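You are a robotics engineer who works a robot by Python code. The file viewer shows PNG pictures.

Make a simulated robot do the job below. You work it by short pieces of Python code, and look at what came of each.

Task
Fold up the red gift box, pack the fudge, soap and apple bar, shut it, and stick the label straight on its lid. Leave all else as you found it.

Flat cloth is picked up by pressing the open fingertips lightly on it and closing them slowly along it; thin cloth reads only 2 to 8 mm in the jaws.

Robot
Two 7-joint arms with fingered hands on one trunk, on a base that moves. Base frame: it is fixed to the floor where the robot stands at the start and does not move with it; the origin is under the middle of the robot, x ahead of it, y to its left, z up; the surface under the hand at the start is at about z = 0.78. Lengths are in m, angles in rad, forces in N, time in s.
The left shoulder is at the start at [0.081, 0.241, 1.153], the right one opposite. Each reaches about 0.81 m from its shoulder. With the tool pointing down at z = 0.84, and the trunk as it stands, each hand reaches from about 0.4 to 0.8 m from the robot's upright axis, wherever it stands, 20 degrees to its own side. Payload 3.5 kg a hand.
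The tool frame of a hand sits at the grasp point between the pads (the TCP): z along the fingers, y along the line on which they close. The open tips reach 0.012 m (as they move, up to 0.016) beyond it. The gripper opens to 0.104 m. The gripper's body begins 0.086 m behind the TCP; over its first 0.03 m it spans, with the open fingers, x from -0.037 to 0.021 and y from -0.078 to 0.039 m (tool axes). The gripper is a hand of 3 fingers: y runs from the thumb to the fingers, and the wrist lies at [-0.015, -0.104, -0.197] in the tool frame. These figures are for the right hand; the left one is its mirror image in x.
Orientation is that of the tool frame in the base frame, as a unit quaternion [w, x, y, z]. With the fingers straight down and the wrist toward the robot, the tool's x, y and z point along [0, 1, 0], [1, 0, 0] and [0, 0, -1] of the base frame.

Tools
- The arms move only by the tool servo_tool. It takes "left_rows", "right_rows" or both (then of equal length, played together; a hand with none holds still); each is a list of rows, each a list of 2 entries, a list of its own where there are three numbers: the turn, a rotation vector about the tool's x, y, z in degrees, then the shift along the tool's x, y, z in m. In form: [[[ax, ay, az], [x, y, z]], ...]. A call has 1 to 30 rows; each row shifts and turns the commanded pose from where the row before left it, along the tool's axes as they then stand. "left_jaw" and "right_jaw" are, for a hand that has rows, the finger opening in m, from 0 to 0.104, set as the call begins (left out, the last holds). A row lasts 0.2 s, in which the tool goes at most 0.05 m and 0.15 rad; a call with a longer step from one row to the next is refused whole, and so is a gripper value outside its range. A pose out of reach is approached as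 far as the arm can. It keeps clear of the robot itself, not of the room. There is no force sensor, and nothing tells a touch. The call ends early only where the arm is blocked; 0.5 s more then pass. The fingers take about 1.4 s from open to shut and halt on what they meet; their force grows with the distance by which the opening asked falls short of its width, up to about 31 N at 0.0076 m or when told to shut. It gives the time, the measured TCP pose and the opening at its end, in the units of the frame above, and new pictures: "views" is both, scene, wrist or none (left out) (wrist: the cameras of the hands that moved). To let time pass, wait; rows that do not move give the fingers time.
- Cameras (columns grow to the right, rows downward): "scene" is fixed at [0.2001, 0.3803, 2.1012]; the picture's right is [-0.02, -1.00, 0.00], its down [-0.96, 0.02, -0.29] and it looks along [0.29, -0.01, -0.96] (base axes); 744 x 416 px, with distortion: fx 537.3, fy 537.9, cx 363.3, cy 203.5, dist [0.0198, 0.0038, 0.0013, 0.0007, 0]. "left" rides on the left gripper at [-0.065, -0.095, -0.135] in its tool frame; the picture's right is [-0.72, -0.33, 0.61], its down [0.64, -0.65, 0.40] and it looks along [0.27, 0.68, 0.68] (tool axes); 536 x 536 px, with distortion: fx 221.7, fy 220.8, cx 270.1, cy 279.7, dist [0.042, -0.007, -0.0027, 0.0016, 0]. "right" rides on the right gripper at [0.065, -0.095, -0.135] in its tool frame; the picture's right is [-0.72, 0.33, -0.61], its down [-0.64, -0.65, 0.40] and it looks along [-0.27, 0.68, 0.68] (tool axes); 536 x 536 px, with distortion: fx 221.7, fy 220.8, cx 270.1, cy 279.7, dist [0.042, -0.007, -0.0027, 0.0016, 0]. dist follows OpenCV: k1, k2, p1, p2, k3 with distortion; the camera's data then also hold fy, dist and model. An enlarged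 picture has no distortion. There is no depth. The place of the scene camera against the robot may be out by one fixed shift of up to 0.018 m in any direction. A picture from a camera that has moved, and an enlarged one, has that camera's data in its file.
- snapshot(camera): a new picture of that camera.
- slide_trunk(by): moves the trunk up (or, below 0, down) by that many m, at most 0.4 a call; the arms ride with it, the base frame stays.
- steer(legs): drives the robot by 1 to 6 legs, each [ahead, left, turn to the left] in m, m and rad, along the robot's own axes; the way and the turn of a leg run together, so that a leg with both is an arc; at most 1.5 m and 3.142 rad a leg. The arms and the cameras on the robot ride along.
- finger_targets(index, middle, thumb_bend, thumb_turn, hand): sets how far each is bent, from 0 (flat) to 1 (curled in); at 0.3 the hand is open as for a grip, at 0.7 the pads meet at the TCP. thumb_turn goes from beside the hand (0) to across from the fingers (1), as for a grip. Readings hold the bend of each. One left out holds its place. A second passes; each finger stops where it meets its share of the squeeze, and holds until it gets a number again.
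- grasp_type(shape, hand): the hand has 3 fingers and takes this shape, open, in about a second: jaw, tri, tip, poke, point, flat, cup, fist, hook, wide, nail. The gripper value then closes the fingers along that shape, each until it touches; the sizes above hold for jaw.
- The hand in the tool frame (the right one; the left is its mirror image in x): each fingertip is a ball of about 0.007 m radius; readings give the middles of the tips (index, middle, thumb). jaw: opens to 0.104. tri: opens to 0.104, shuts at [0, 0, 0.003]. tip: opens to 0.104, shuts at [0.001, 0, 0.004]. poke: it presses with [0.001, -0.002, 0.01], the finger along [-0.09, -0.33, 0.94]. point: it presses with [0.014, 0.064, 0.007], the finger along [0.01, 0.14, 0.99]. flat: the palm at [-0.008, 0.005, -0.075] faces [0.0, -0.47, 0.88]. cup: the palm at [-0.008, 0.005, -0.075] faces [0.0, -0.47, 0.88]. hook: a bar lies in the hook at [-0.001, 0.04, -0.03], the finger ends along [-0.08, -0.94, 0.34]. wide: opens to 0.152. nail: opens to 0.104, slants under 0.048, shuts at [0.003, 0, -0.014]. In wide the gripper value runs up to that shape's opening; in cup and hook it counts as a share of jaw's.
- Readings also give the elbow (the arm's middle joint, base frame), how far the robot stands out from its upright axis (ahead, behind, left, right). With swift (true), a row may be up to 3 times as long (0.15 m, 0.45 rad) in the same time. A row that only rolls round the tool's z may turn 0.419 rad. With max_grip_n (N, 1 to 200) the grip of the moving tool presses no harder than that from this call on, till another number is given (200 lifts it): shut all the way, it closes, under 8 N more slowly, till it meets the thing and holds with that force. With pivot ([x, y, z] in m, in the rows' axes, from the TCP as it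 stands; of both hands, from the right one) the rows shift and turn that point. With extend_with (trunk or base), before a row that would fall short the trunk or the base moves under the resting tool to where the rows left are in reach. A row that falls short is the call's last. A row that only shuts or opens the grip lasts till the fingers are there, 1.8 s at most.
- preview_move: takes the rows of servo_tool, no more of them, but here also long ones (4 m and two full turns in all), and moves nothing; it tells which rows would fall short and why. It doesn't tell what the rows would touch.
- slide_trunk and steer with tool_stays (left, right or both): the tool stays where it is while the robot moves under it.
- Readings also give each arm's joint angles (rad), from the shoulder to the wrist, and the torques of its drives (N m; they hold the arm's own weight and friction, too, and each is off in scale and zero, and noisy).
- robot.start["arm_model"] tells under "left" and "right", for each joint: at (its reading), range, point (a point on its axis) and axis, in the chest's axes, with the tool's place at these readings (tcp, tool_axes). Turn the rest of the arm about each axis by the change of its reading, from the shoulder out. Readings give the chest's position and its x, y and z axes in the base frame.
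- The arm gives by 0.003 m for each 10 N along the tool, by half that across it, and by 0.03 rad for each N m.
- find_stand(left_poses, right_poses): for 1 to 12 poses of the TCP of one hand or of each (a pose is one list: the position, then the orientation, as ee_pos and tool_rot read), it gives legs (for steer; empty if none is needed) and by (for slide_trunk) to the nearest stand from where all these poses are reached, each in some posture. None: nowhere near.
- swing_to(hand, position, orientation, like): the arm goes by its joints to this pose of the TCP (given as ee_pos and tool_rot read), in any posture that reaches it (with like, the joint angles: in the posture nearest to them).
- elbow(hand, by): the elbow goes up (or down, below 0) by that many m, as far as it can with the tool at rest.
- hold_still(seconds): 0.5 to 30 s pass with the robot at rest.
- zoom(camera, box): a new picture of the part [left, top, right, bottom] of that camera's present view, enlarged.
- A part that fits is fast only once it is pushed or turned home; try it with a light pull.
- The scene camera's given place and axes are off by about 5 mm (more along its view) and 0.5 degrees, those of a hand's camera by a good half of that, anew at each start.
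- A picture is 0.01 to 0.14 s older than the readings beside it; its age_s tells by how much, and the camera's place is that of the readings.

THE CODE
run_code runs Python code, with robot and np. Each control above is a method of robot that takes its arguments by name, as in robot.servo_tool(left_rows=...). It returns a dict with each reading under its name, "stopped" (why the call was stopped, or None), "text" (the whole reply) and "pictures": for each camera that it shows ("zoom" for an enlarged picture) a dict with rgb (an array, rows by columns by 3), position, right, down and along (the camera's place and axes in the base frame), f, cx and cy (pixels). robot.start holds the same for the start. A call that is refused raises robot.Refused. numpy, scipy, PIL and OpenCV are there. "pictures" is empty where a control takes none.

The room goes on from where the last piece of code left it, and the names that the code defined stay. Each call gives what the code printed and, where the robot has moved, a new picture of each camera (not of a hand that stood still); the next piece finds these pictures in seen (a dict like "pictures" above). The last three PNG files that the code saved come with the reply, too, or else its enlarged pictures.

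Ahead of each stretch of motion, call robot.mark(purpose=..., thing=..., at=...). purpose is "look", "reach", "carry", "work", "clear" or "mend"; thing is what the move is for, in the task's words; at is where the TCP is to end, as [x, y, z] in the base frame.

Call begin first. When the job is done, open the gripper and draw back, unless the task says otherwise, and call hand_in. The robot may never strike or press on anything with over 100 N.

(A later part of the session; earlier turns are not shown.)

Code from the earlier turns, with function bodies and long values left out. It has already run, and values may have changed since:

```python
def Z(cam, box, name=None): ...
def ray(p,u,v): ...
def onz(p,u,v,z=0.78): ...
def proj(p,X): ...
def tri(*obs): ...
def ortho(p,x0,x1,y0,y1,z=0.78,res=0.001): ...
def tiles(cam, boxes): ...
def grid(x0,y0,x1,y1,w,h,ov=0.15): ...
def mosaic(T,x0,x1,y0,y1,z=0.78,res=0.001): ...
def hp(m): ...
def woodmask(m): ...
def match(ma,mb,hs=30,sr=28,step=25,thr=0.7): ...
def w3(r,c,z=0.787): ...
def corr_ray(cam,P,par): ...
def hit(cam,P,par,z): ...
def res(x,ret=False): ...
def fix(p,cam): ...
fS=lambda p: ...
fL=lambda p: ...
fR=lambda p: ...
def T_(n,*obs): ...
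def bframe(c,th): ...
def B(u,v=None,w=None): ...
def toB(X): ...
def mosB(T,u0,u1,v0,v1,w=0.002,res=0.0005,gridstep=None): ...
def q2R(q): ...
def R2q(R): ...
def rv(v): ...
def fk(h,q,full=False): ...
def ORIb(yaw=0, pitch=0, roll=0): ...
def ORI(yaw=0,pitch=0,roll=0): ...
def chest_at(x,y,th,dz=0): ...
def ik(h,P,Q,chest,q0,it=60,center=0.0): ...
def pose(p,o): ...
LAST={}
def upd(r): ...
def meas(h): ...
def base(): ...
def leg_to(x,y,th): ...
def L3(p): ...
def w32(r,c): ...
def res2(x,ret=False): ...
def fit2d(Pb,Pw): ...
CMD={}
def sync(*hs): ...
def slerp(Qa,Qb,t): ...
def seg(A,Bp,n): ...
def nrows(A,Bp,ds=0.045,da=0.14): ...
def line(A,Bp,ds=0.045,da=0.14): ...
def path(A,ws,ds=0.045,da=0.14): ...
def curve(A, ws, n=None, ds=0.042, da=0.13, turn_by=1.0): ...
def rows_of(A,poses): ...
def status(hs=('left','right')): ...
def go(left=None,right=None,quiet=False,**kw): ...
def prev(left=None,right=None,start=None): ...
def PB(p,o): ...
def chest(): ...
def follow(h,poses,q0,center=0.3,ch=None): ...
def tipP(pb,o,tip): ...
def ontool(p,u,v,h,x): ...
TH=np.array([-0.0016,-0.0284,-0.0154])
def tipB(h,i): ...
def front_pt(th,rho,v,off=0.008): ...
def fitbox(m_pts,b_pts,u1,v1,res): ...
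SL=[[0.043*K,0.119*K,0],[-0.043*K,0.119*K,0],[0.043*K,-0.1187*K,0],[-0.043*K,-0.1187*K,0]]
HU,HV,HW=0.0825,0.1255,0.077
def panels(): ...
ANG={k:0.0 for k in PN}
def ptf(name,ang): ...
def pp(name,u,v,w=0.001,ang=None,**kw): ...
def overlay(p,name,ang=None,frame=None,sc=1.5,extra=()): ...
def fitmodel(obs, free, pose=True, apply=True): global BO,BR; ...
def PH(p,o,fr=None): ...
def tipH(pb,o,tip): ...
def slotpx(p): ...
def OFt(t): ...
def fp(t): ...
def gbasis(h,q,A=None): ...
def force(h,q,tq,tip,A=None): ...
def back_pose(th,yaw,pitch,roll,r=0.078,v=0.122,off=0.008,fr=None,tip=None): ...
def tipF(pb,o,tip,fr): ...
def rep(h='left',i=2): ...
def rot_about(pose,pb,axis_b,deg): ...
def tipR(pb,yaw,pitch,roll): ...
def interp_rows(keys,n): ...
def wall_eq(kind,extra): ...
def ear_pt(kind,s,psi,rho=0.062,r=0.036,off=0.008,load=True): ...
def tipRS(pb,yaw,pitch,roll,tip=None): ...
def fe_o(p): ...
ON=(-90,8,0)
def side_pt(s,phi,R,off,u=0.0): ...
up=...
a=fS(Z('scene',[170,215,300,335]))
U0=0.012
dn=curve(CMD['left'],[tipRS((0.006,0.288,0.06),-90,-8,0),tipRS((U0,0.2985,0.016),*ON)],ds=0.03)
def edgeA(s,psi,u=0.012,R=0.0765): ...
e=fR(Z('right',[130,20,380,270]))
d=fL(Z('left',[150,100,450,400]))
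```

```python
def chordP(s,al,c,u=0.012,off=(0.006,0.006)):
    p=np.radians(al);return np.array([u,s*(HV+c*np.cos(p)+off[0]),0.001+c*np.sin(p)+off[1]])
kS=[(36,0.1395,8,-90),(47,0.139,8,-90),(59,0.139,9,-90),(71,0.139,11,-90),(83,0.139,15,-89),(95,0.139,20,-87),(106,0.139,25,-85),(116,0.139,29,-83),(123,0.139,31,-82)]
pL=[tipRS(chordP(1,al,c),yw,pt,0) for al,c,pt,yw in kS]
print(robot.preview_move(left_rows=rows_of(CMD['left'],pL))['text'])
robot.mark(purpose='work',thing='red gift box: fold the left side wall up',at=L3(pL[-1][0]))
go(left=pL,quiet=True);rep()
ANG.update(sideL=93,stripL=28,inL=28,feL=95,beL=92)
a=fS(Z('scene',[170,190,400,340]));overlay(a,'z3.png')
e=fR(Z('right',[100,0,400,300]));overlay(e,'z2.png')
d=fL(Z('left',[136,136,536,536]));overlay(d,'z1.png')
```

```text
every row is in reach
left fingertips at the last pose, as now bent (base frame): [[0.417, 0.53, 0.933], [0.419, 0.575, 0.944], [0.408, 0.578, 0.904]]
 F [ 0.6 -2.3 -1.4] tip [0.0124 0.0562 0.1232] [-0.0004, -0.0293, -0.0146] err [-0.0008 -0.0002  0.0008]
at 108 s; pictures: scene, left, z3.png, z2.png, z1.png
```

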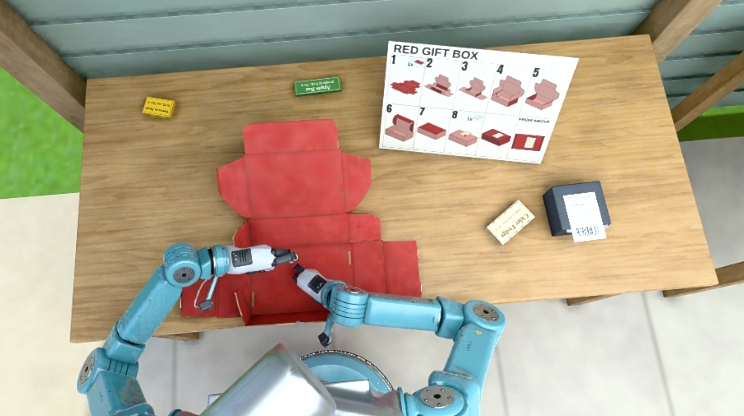

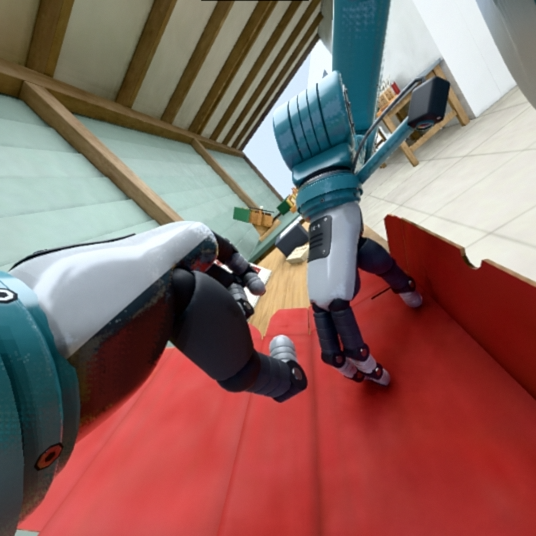

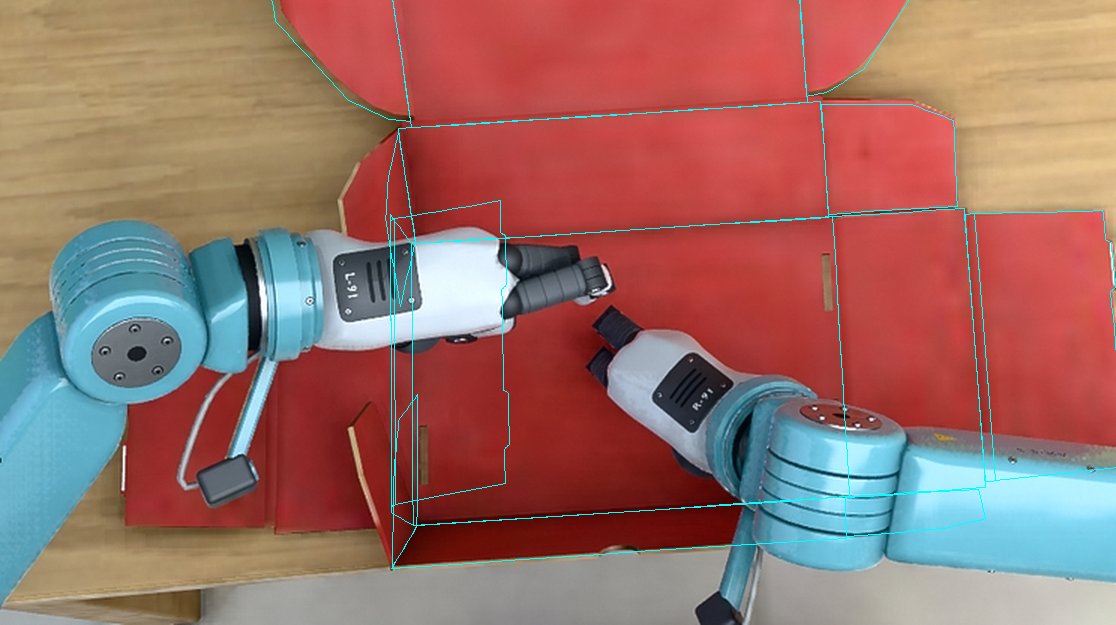

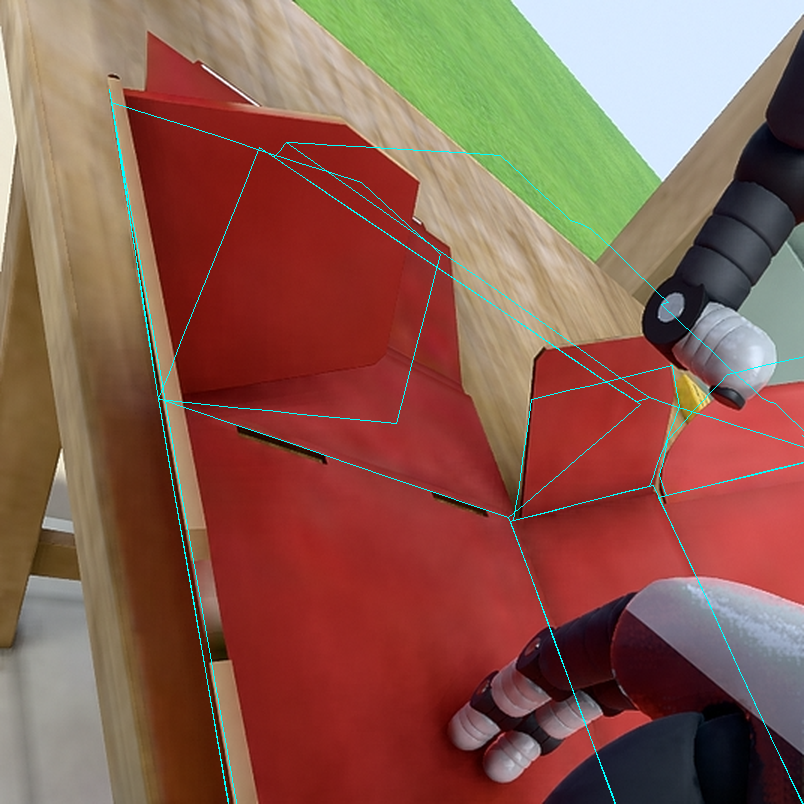

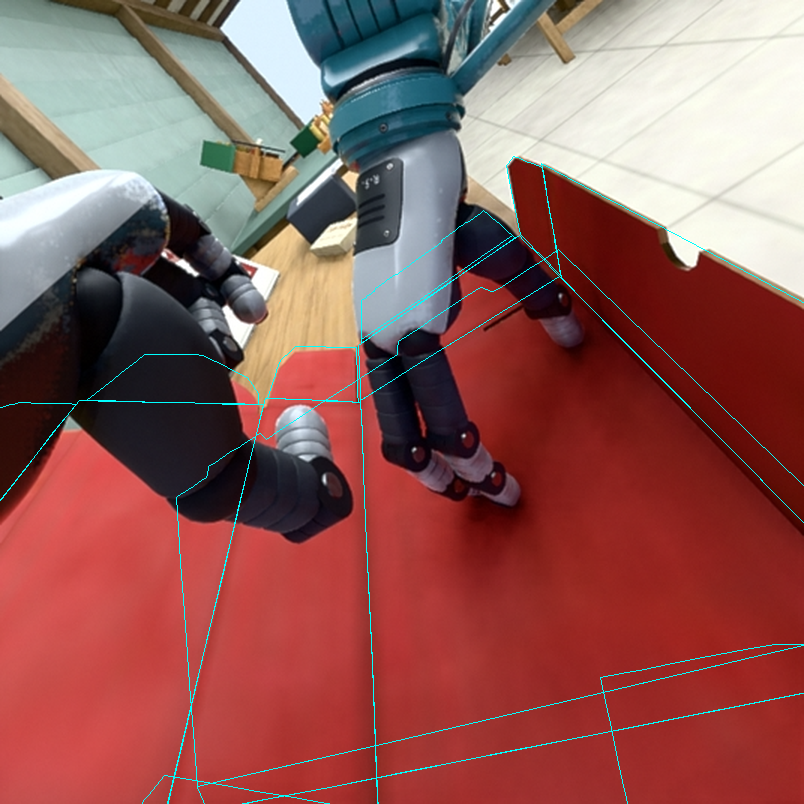

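```python
ANG.update(sideL=1,stripL=8,inL=8,feL=74,beL=71)
fitmodel([(e,99,21,'inL',-0.0757,0.2868,0.002),(e,300,165,'inL',0.0757,0.2868,0.002),(e,313,264,'sideL',HU,0.2043,0.002),(a,84,350,'inL',-0.0757,0.2868),(a,183,355,'sideL',-HU,0.2043),(e,188,296,'base',*SL[1][:2]),(e,307,336,'base',*SL[0][:2]),(a,282,303,'base',*SL[1][:2]),(a,551,188,'base',*SL[2][:2]),(a,735,141,'inR',0.0757,-0.2868)],['sideL','inL'])
print(pp('inL',0,0.2868,0.0));overlay(e,'z2.png')
```

```text
shift [0.0008 0.0002] turn -0.18 {'sideL': 0.8, 'inL': 10.5} res mm [0.2 0.1 0.7 1.8 0.4 2.4 2.8 0.7 0.4 0.5]
BO [0.3984 0.5221 0.781 ] heading 1.99
[0.     0.2828 0.0273]
at 108 s; pictures: z2.png
```

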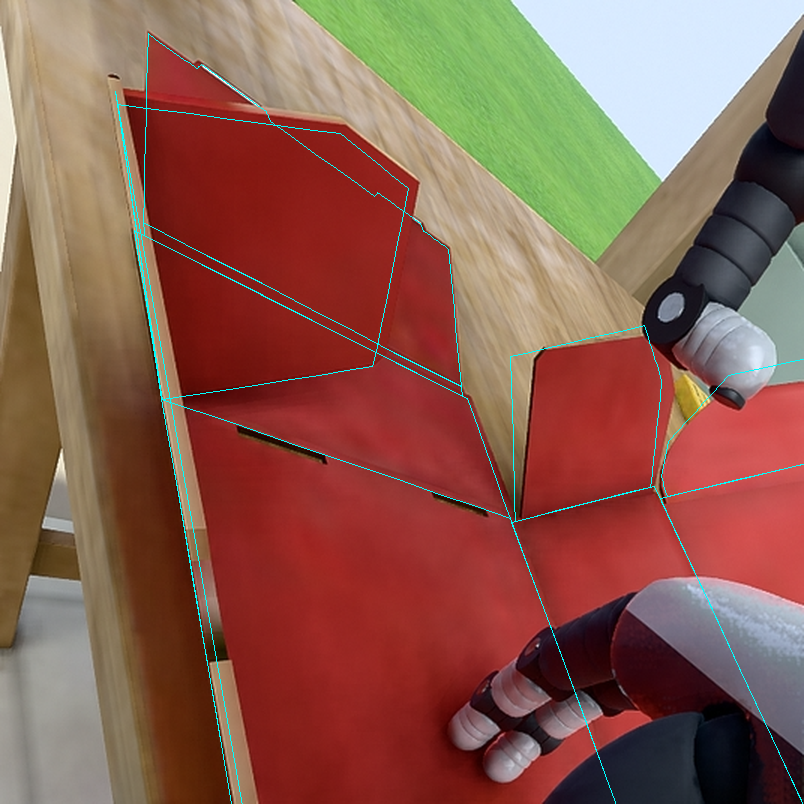

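```python
def polar(s,al,R,u=0.012):
    p=np.radians(al);return np.array([u,s*(HV+R*np.cos(p)),0.001+R*np.sin(p)])
tr=curve(CMD['left'],[tipRS((U0,0.20,0.115),-88,26,0),tipRS((U0,0.292,0.055),-90,23,0),tipRS((U0,0.299,0.022),-90,22,0),tipRS((U0,0.287,0.0125),-90,22,0),tipRS((U0,0.268,0.0125),-90,22,0)],ds=0.035)
print(np.round([toB(P+Q@TH) for P,Q in tr],3))
kS=[(10,0.141,24,-90),(20,0.139,26,-90),(32,0.138,28,-90),(45,0.137,29,-90),(58,0.137,30,-90),(71,0.137,30,-89),(84,0.136,31,-88),(96,0.136,31,-86),(107,0.135,32,-84),(116,0.135,32,-83)]
arcS=[tipRS(polar(1,al,R),yw,pt,0) for al,R,pt,yw in kS]
print(robot.preview_move(left_rows=rows_of(CMD['left'],tr+arcS))['text'])
```

```text
[[0.011 0.09  0.124]
 [0.011 0.124 0.122]
 [0.012 0.156 0.12 ]
 [0.012 0.186 0.117]
 [0.012 0.217 0.111]
 [0.012 0.249 0.097]
 [0.012 0.277 0.076]
 [0.012 0.293 0.052]
 [0.012 0.299 0.02 ]
 [0.012 0.268 0.012]]
every row is in reach
left fingertips at the last pose, as now bent (base frame): [[0.416, 0.541, 0.932], [0.419, 0.586, 0.943], [0.409, 0.589, 0.903]]
at 108 s; pictures: scene
```

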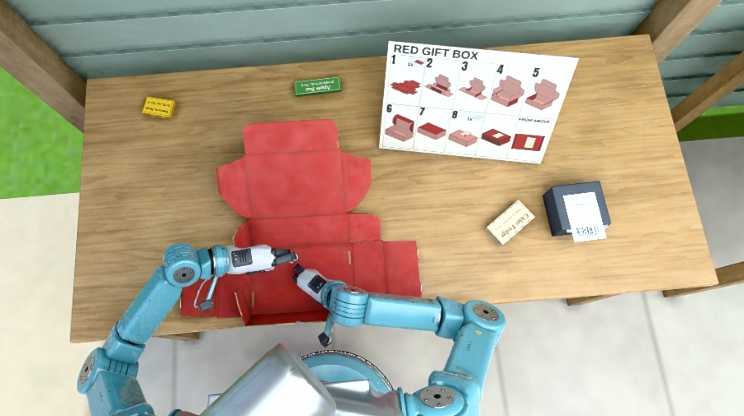

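```python
tr=curve(CMD['left'],[tipRS((U0,0.20,0.115),-88,26,0),tipRS((U0,0.292,0.058),-90,23,0),tipRS((U0,0.300,0.03),-90,22,0)],ds=0.036)+[tipRS((U0,0.298,0.015),-90,22,0),tipRS((U0,0.284,0.0125),-90,22,0),tipRS((U0,0.268,0.0125),-90,22,0)]
robot.mark(purpose='mend',thing='red gift box: thumb under the left side flap',at=L3(tr[-1][0]))
go(left=tr,quiet=True)
robot.mark(purpose='work',thing='red gift box: fold the left side wall up',at=L3(arcS[-1][0]))
go(left=arcS[:6],quiet=True);rep()
ANG.update(sideL=56,stripL=20,inL=21)
e=fR(Z('right',[100,0,400,300]));overlay(e,'z2.png')
d=fL(Z('left',[136,136,536,536]));overlay(d,'z1.png')
```

```text
F [ 0.5 -2.3 -0.9] tip [0.0136 0.1711 0.1294] [-0.0004, -0.0293, -0.0146] err [0.0004 0.0006 0.0001]
at 113 s; pictures: scene, left, z2.png, z1.png
```

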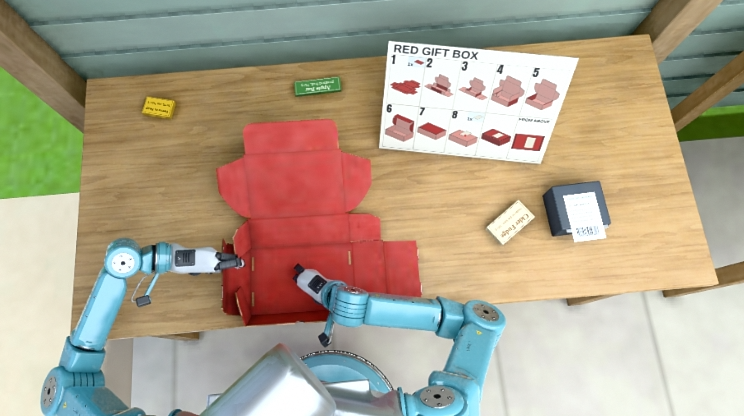

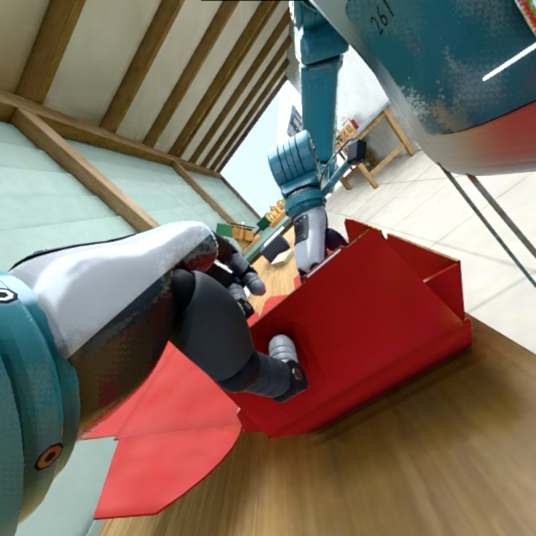

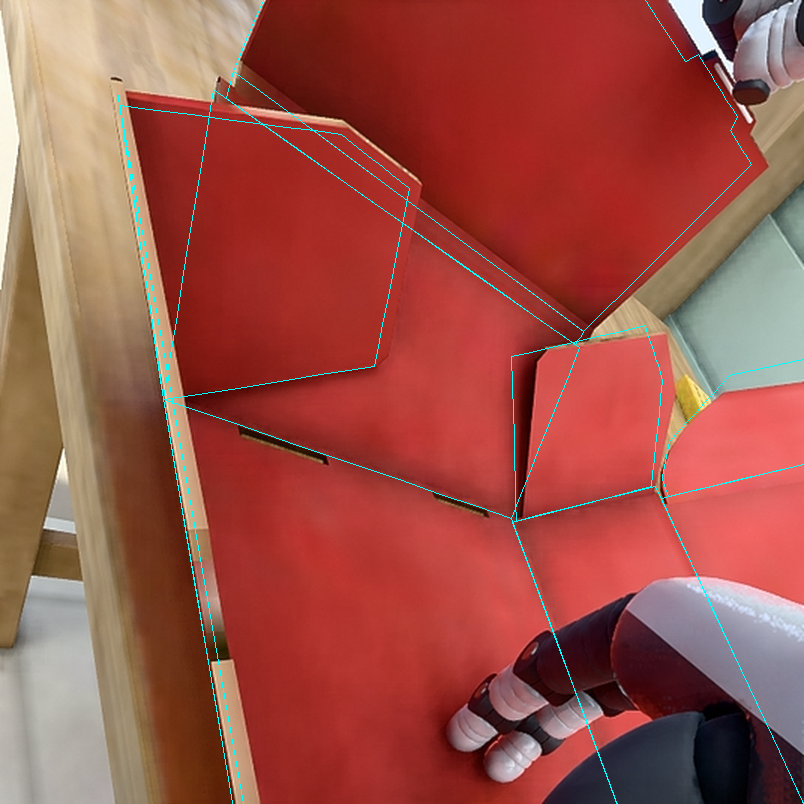

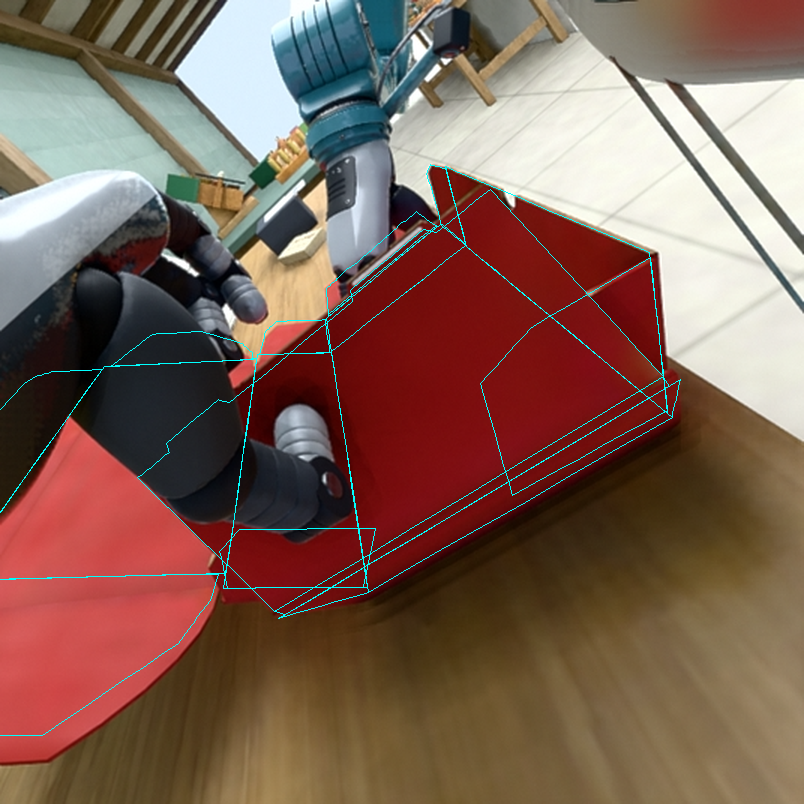

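```python
go(left=arcS[6:],quiet=True);rep()
ANG.update(sideL=99,stripL=22,inL=23,feL=108,beL=100)
a=fS(Z('scene',[170,190,400,340]));overlay(a,'z3.png')
e=fR(Z('right',[100,0,400,300]));overlay(e,'z2.png')
d=fL(Z('left',[136,136,536,536]));overlay(d,'z1.png')
```

```text
F [-0.4 -2.1 -1.1] tip [0.0127 0.0677 0.1205] [-0.0004, -0.0293, -0.0146] err [-0.0005  0.0009 -0.0006]
at 115 s; pictures: scene, right, left, z3.png, z2.png, z1.png
```

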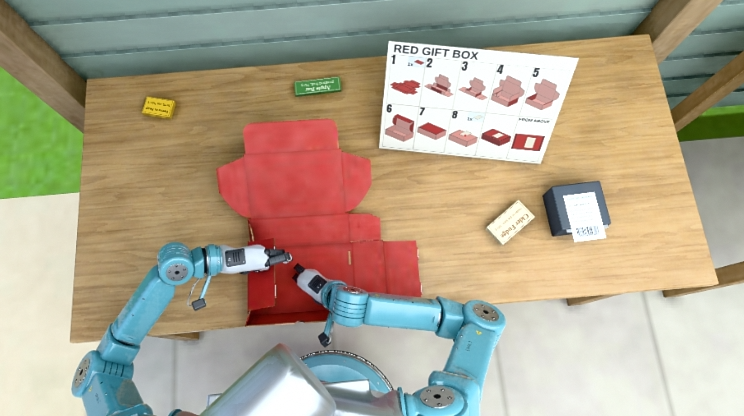

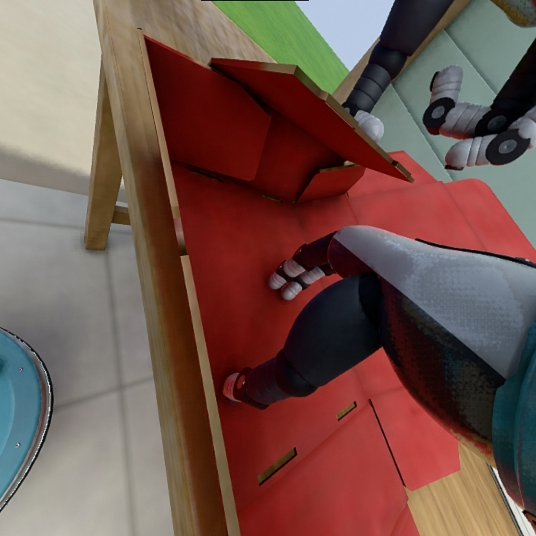

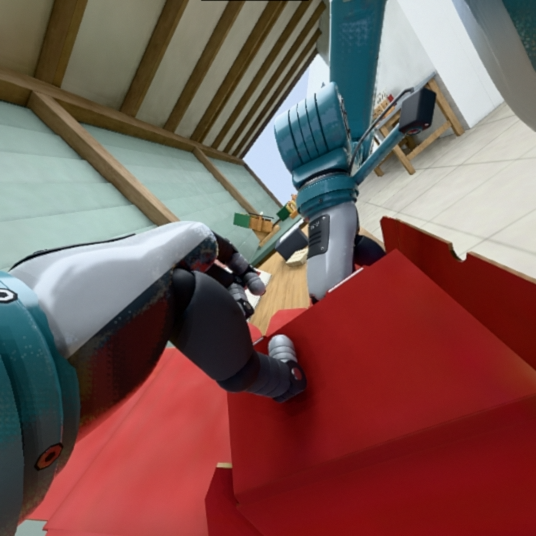

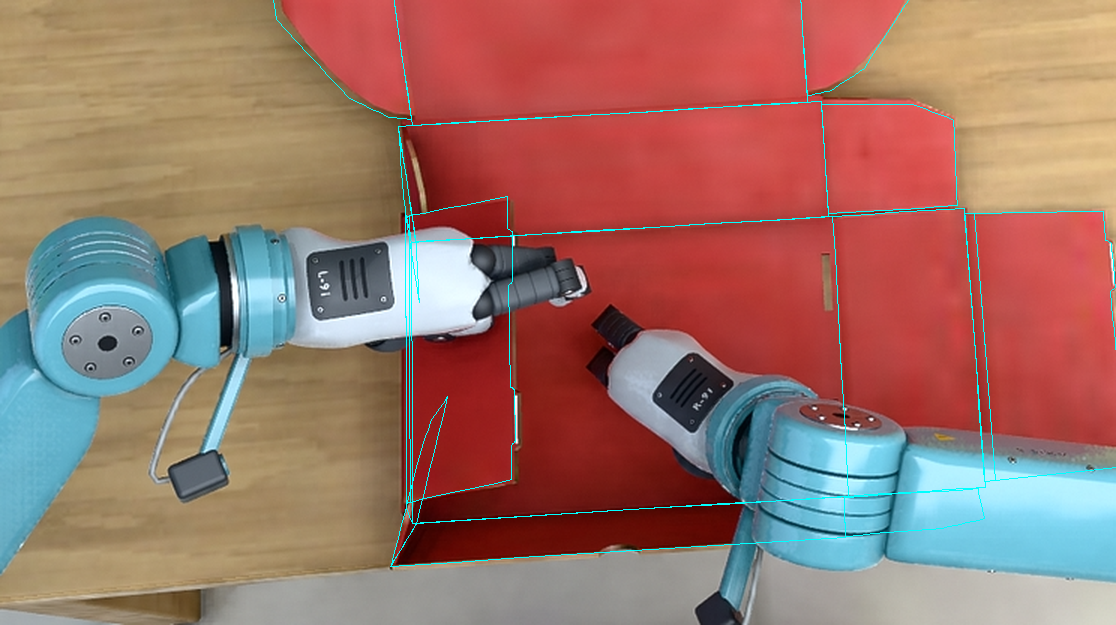

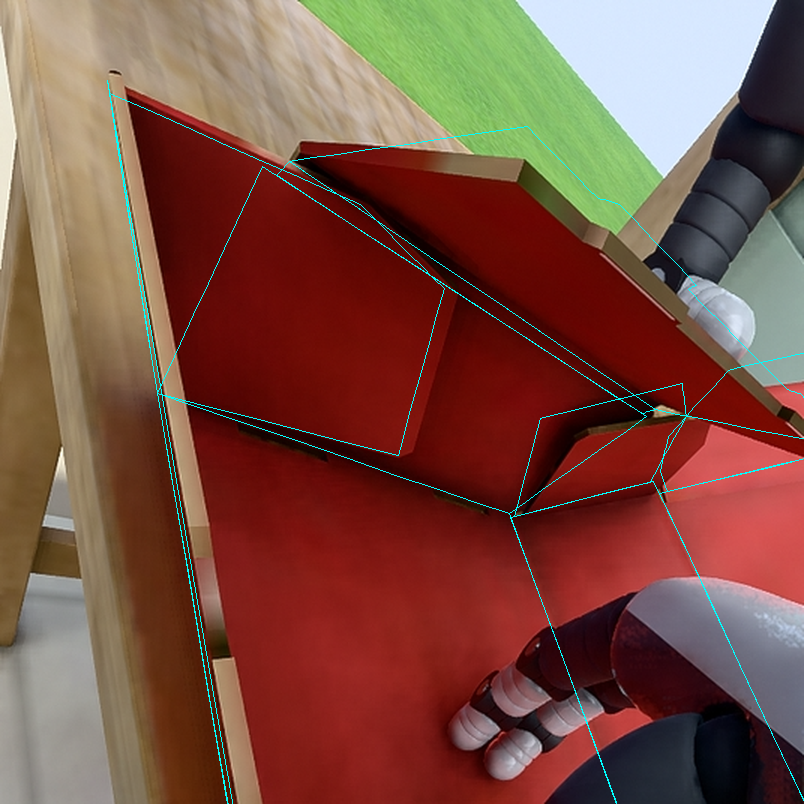

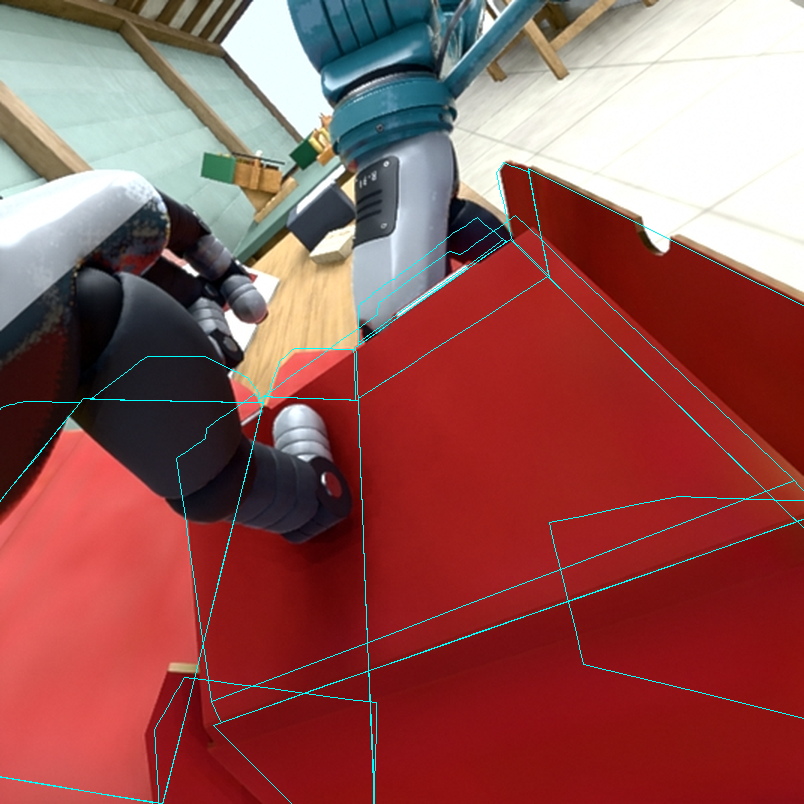

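```python
ANG.update(sideL=96,stripL=25,inL=27,front=70)
fitmodel([(e,349,107,'inL',-0.0757,0.2868,0.0),(e,200,95,'inL',-0.079,0.2103,0.0),(a,344,321,'inL',-0.0757,0.2868),(a,338,132,'inL',0.0757,0.2868),(e,77,48,'front',-0.1595,0.123),(a,261,378,'front',-0.1595,0.123),(a,551,188,'base',*SL[2][:2]),(a,735,141,'inR',0.0757,-0.2868)],['sideL','inL','front'],pose=False)
pL=[tipRS((U0,0.063,0.111),-83,28,0),tipRS((U0,0.0605,0.101),-83,24,0)]
robot.mark(purpose='work',thing='red gift box: crease the left inner wall over',at=L3(pL[-1][0]))
go(left=pL,quiet=True);rep()
ANG.update(sideL=93,stripL=38,inL=39)
a=fS(Z('scene',[170,190,400,340]));overlay(a,'z3.png')
e=fR(Z('right',[100,0,400,300]));overlay(e,'z2.png')
```

```text
shift [ 0. -0.] turn -0.00 {'sideL': 97.4, 'inL': 25.6, 'front': 68.5} res mm [2.  2.7 1.1 1.5 1.9 1.4 0.4 0.5]
BO [0.3984 0.5221 0.781 ] heading 1.99
 F [  1.   -1.4 -10.4] tip [0.0123 0.0587 0.1042] [-0.0011, -0.0267, -0.0146] err [-0.0005  0.      0.0031]
at 116 s; pictures: scene, right, left, z3.png, z2.png
```

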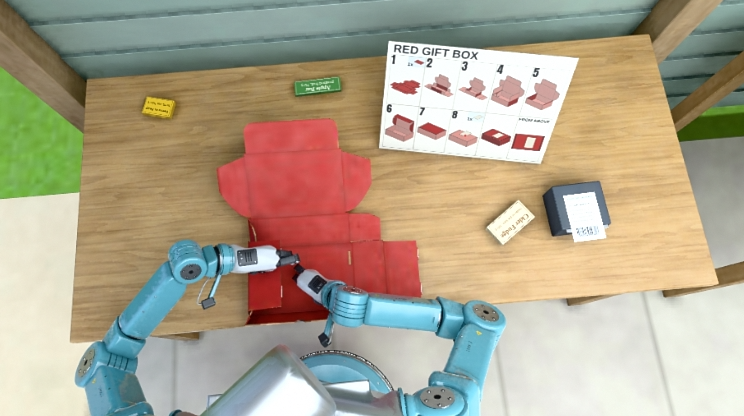

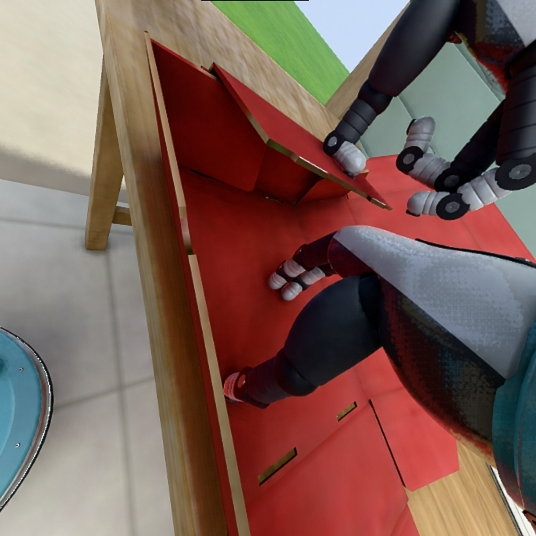

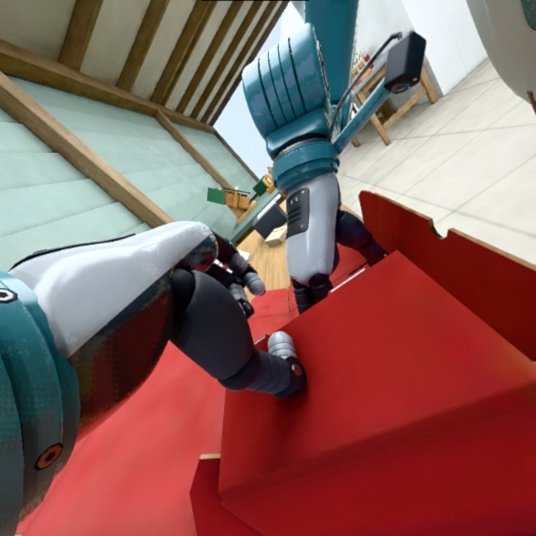

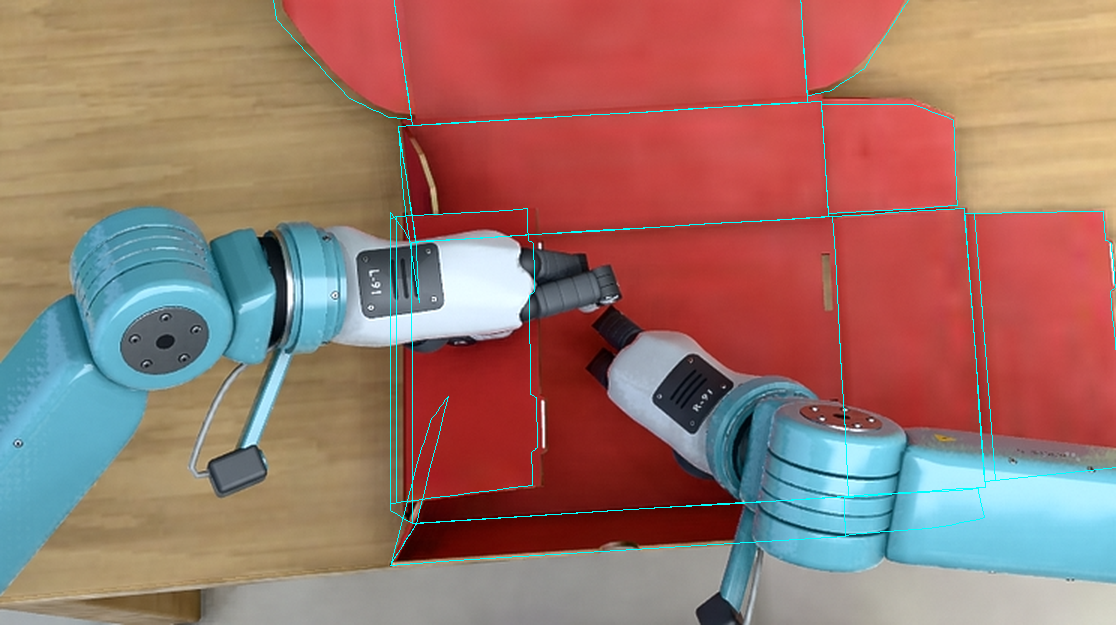

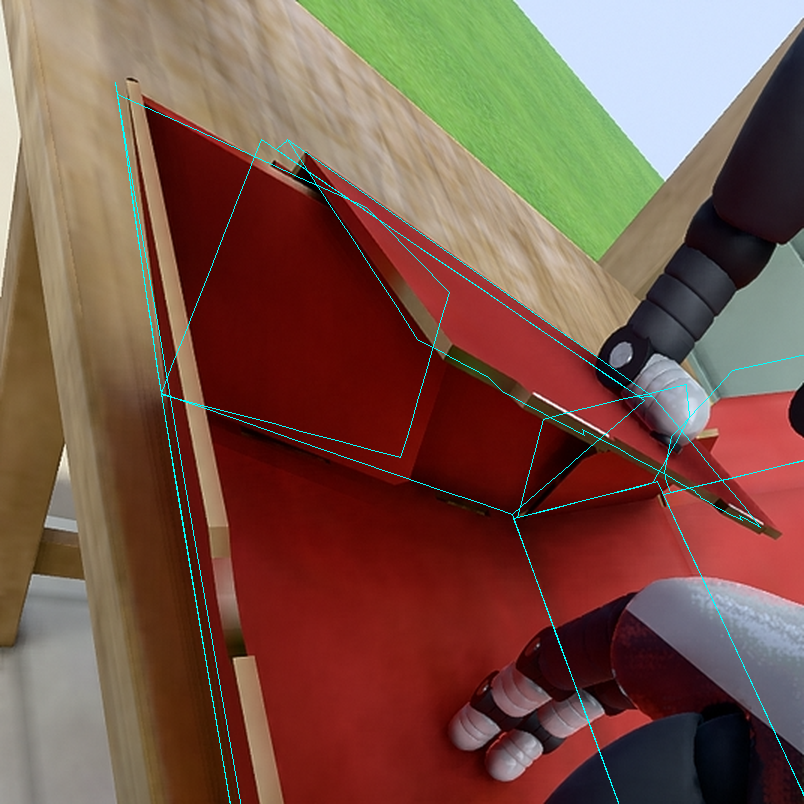

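```python
pL=[tipRS((U0,0.0665,0.101),-83,23,0),tipRS((U0,0.0725,0.1015),-83,22,0)]
robot.mark(purpose='work',thing='red gift box: hold the left side wall upright',at=L3(pL[-1][0]))
go(left=pL,quiet=True);rep()
ANG.update(sideL=90,stripL=38,inL=39,front=73,feL=110,beL=115)
a=fS(Z('scene',[170,190,400,340]));overlay(a,'z3.png')
e=fR(Z('right',[100,0,400,300]));overlay(e,'z2.png')
```

```text
F [ 0.1  1.7 -7.7] tip [0.0134 0.0703 0.1031] [-0.0008, -0.0283, -0.0145] err [ 0.0004 -0.0019  0.0024]
at 117 s; pictures: scene, left, z3.png, z2.png
```

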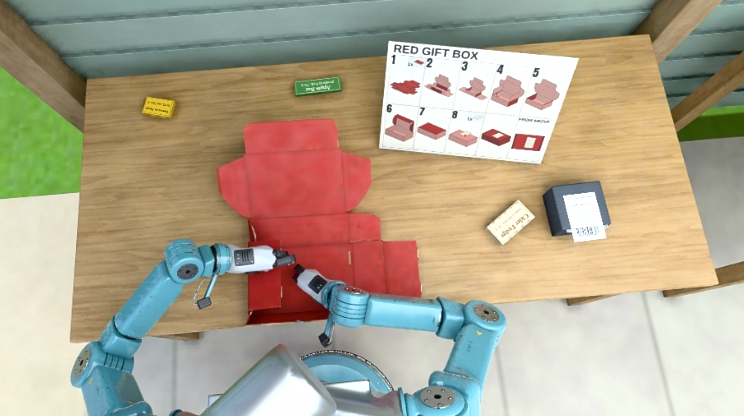

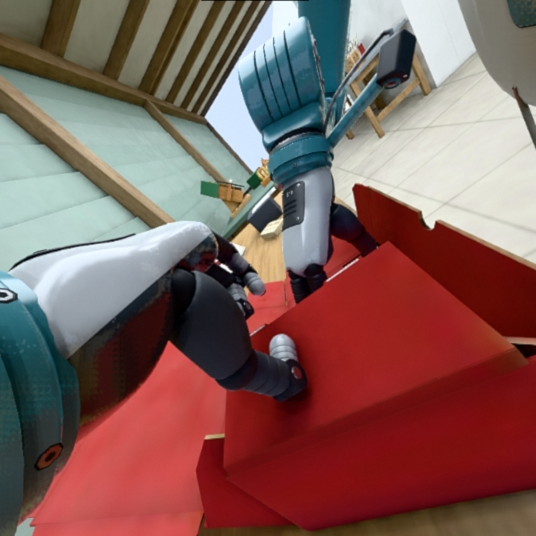

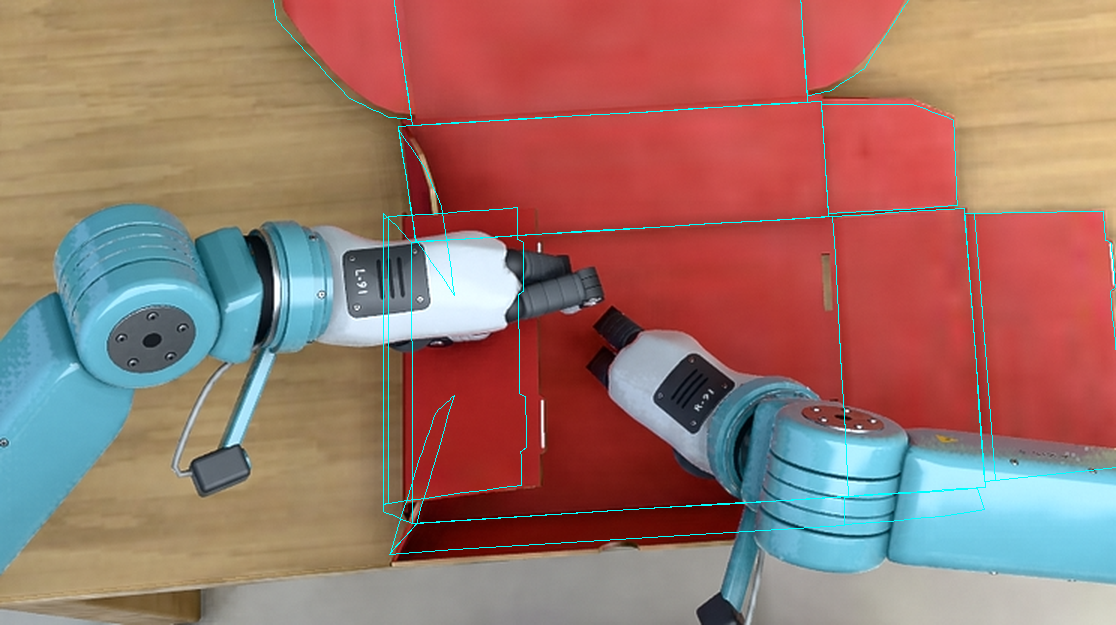

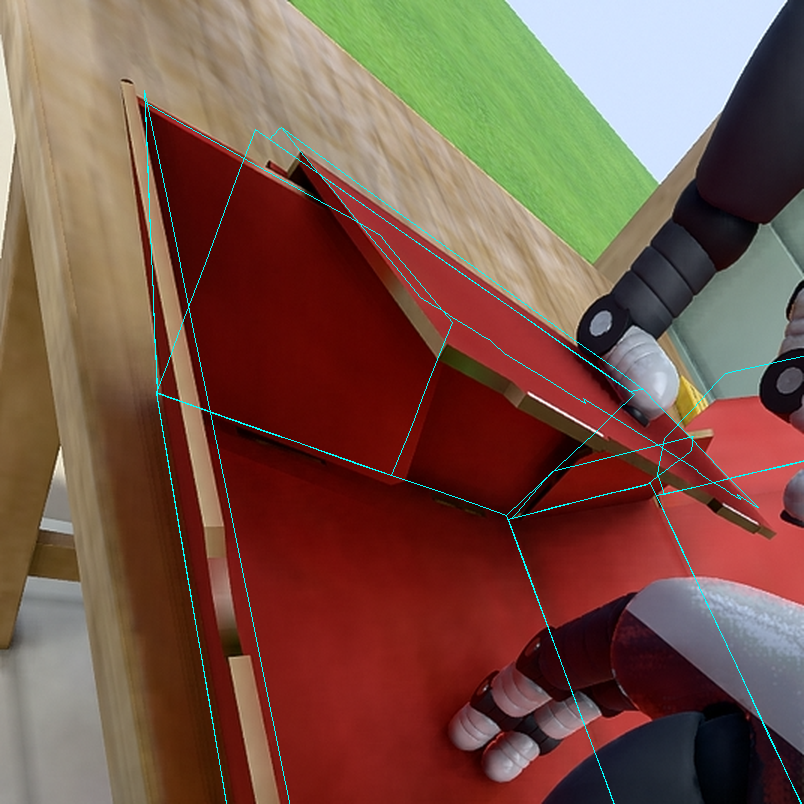

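```python
ANG.update(sideL=97,stripL=35,inL=36,front=69.5,feL=112,beL=115)
pL=[tipRS((U0,0.070,0.0997),-83,22,0)]
pR=[PB((-0.035,-0.036,0.010),(45,0,0)),PB((-0.033,-0.040,0.02),(46,0,0))]
pR+=curve(pR[-1],[PB((-0.01,-0.09,0.05),(60,8,0)),PB((0.03,-0.14,0.075),(72,14,0))],ds=0.03)
print(robot.preview_move(right_rows=rows_of(CMD['right'],pR))['text'])
robot.mark(purpose='reach',thing='red gift box: back right ear',at=L3(pR[-1][0]))
go(left=pL,right=pR);rep()
r=upd(robot.grasp_type(shape='nail',hand='right'))
a=fS(Z('scene',[200,170,430,340]));overlay(a,'z3.png')
```

```text
every row is in reach
right fingertips at the last pose, as now bent (base frame): [[0.44, 0.43, 0.864], [0.457, 0.425, 0.864], [0.42, 0.341, 0.842]]
left B [0.0194 0.0384 0.097 ] err [0.0019 0.     0.0009] rot 0.4 grip 0.0429 nail q [0.681, 0.623, -0.677, 2.014, 1.443, -1.086, -0.66] tq [6.04, 2.43, 1.69, 1.63, 0.19, -0.01, 0.03]
right B [ 0.0287 -0.1386  0.0757] err [-0.0013  0.0014  0.0007] rot 0.3 grip 0.0783 jaw q [0.923, 1.08, -1.082, 2.129, 1.461, -0.695, -0.426] tq [7.92, 3.81, 5.17, 2.66, 0.18, 0.67, 0.03]
 F [-0.5 -3.1 -7.8] tip [0.013  0.0703 0.1006] [-0.0026, -0.0288, -0.0155] err [0.0019 0.     0.0009]
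at 120 s; pictures: scene, right, z3.png
```

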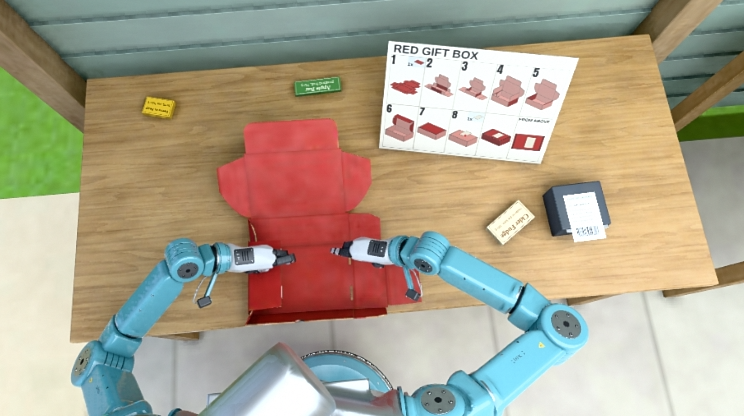

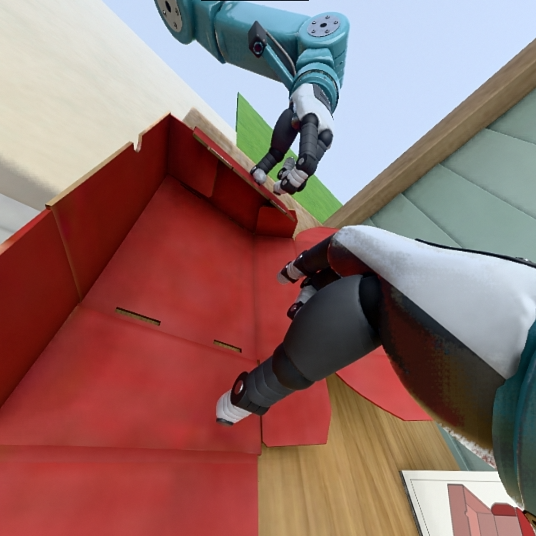

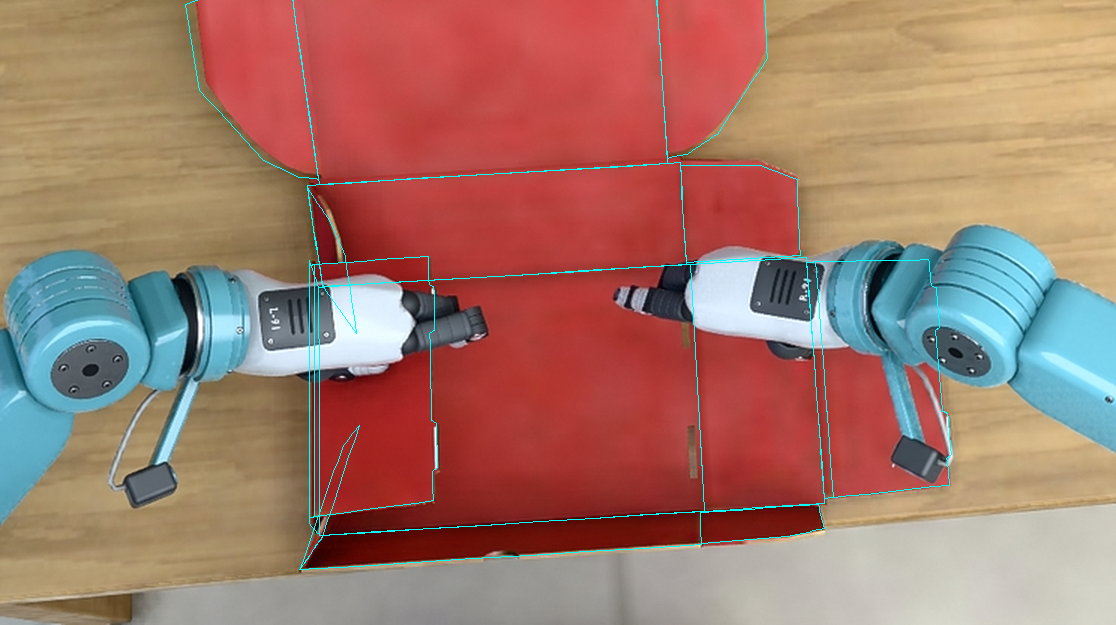

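```python
THR=np.array([0.0016,-0.0284,-0.0154])
pL=[tipRS((0.012,0.066,0.113),-83,16,0),tipRS((0.01,0.055,0.129),-80,10,0),tipRS((0.004,0.042,0.141),-74,5,0),tipRS((-0.008,0.04,0.143),-67,1,0)]
pR=curve(CMD['right'],[tipRS((0.085,-0.215,0.055),84,23,14,THR),tipRS((0.122,-0.216,0.028),90,26,24,THR)],ds=0.03)
print(len(pR),robot.preview_move(right_rows=rows_of(CMD['right'],pR))['text'])
robot.mark(purpose='reach',thing='red gift box: its base and back right ear',at=L3(pL[-1][0]))
go(left=pL,right=pR,right_jaw=0.042);print(LAST['right_fingertips'])
r=upd(robot.grasp_type(shape='jaw',hand='left'))
ANG.update(sideL=48,stripL=14,inL=14,front=68,feL=74,beL=71)
a=fS(Z('scene',[170,170,430,340]));overlay(a,'z3.png')
e=fR(Z('right',[50,100,450,500]));overlay(e,'z2.png')
```

```text
5 every row is in reach
right fingertips at the last pose, as now bent (base frame): [[0.518, 0.396, 0.83], [0.523, 0.322, 0.845], [0.542, 0.291, 0.783]]
left B [0.0049 0.0146 0.1283] err [0.0002 0.0004 0.0002] rot 0.3 grip 0.043 nail q [0.951, 0.459, -0.878, 2.183, 0.995, -1.471, 0.105] tq [9.31, 0.51, 4.02, 2.36, -0.12, 0.44, 0.08]
right B [ 0.1253 -0.1818  0.0276] err [0.0013 0.002  0.0002] rot 0.1 grip 0.0421 nail q [0.757, 0.881, -0.846, 1.517, 2.149, -0.89, -1.864] tq [9.83, 5.57, 5.45, 3.28, 0.66, 0.05, 0.07]
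[[0.0003, 0.0284, -0.0142], [-0.0095, -0.0038, -0.0471], [0.0014, -0.0294, -0.015]]
at 124 s; pictures: scene, right, left, z3.png, z2.png
```

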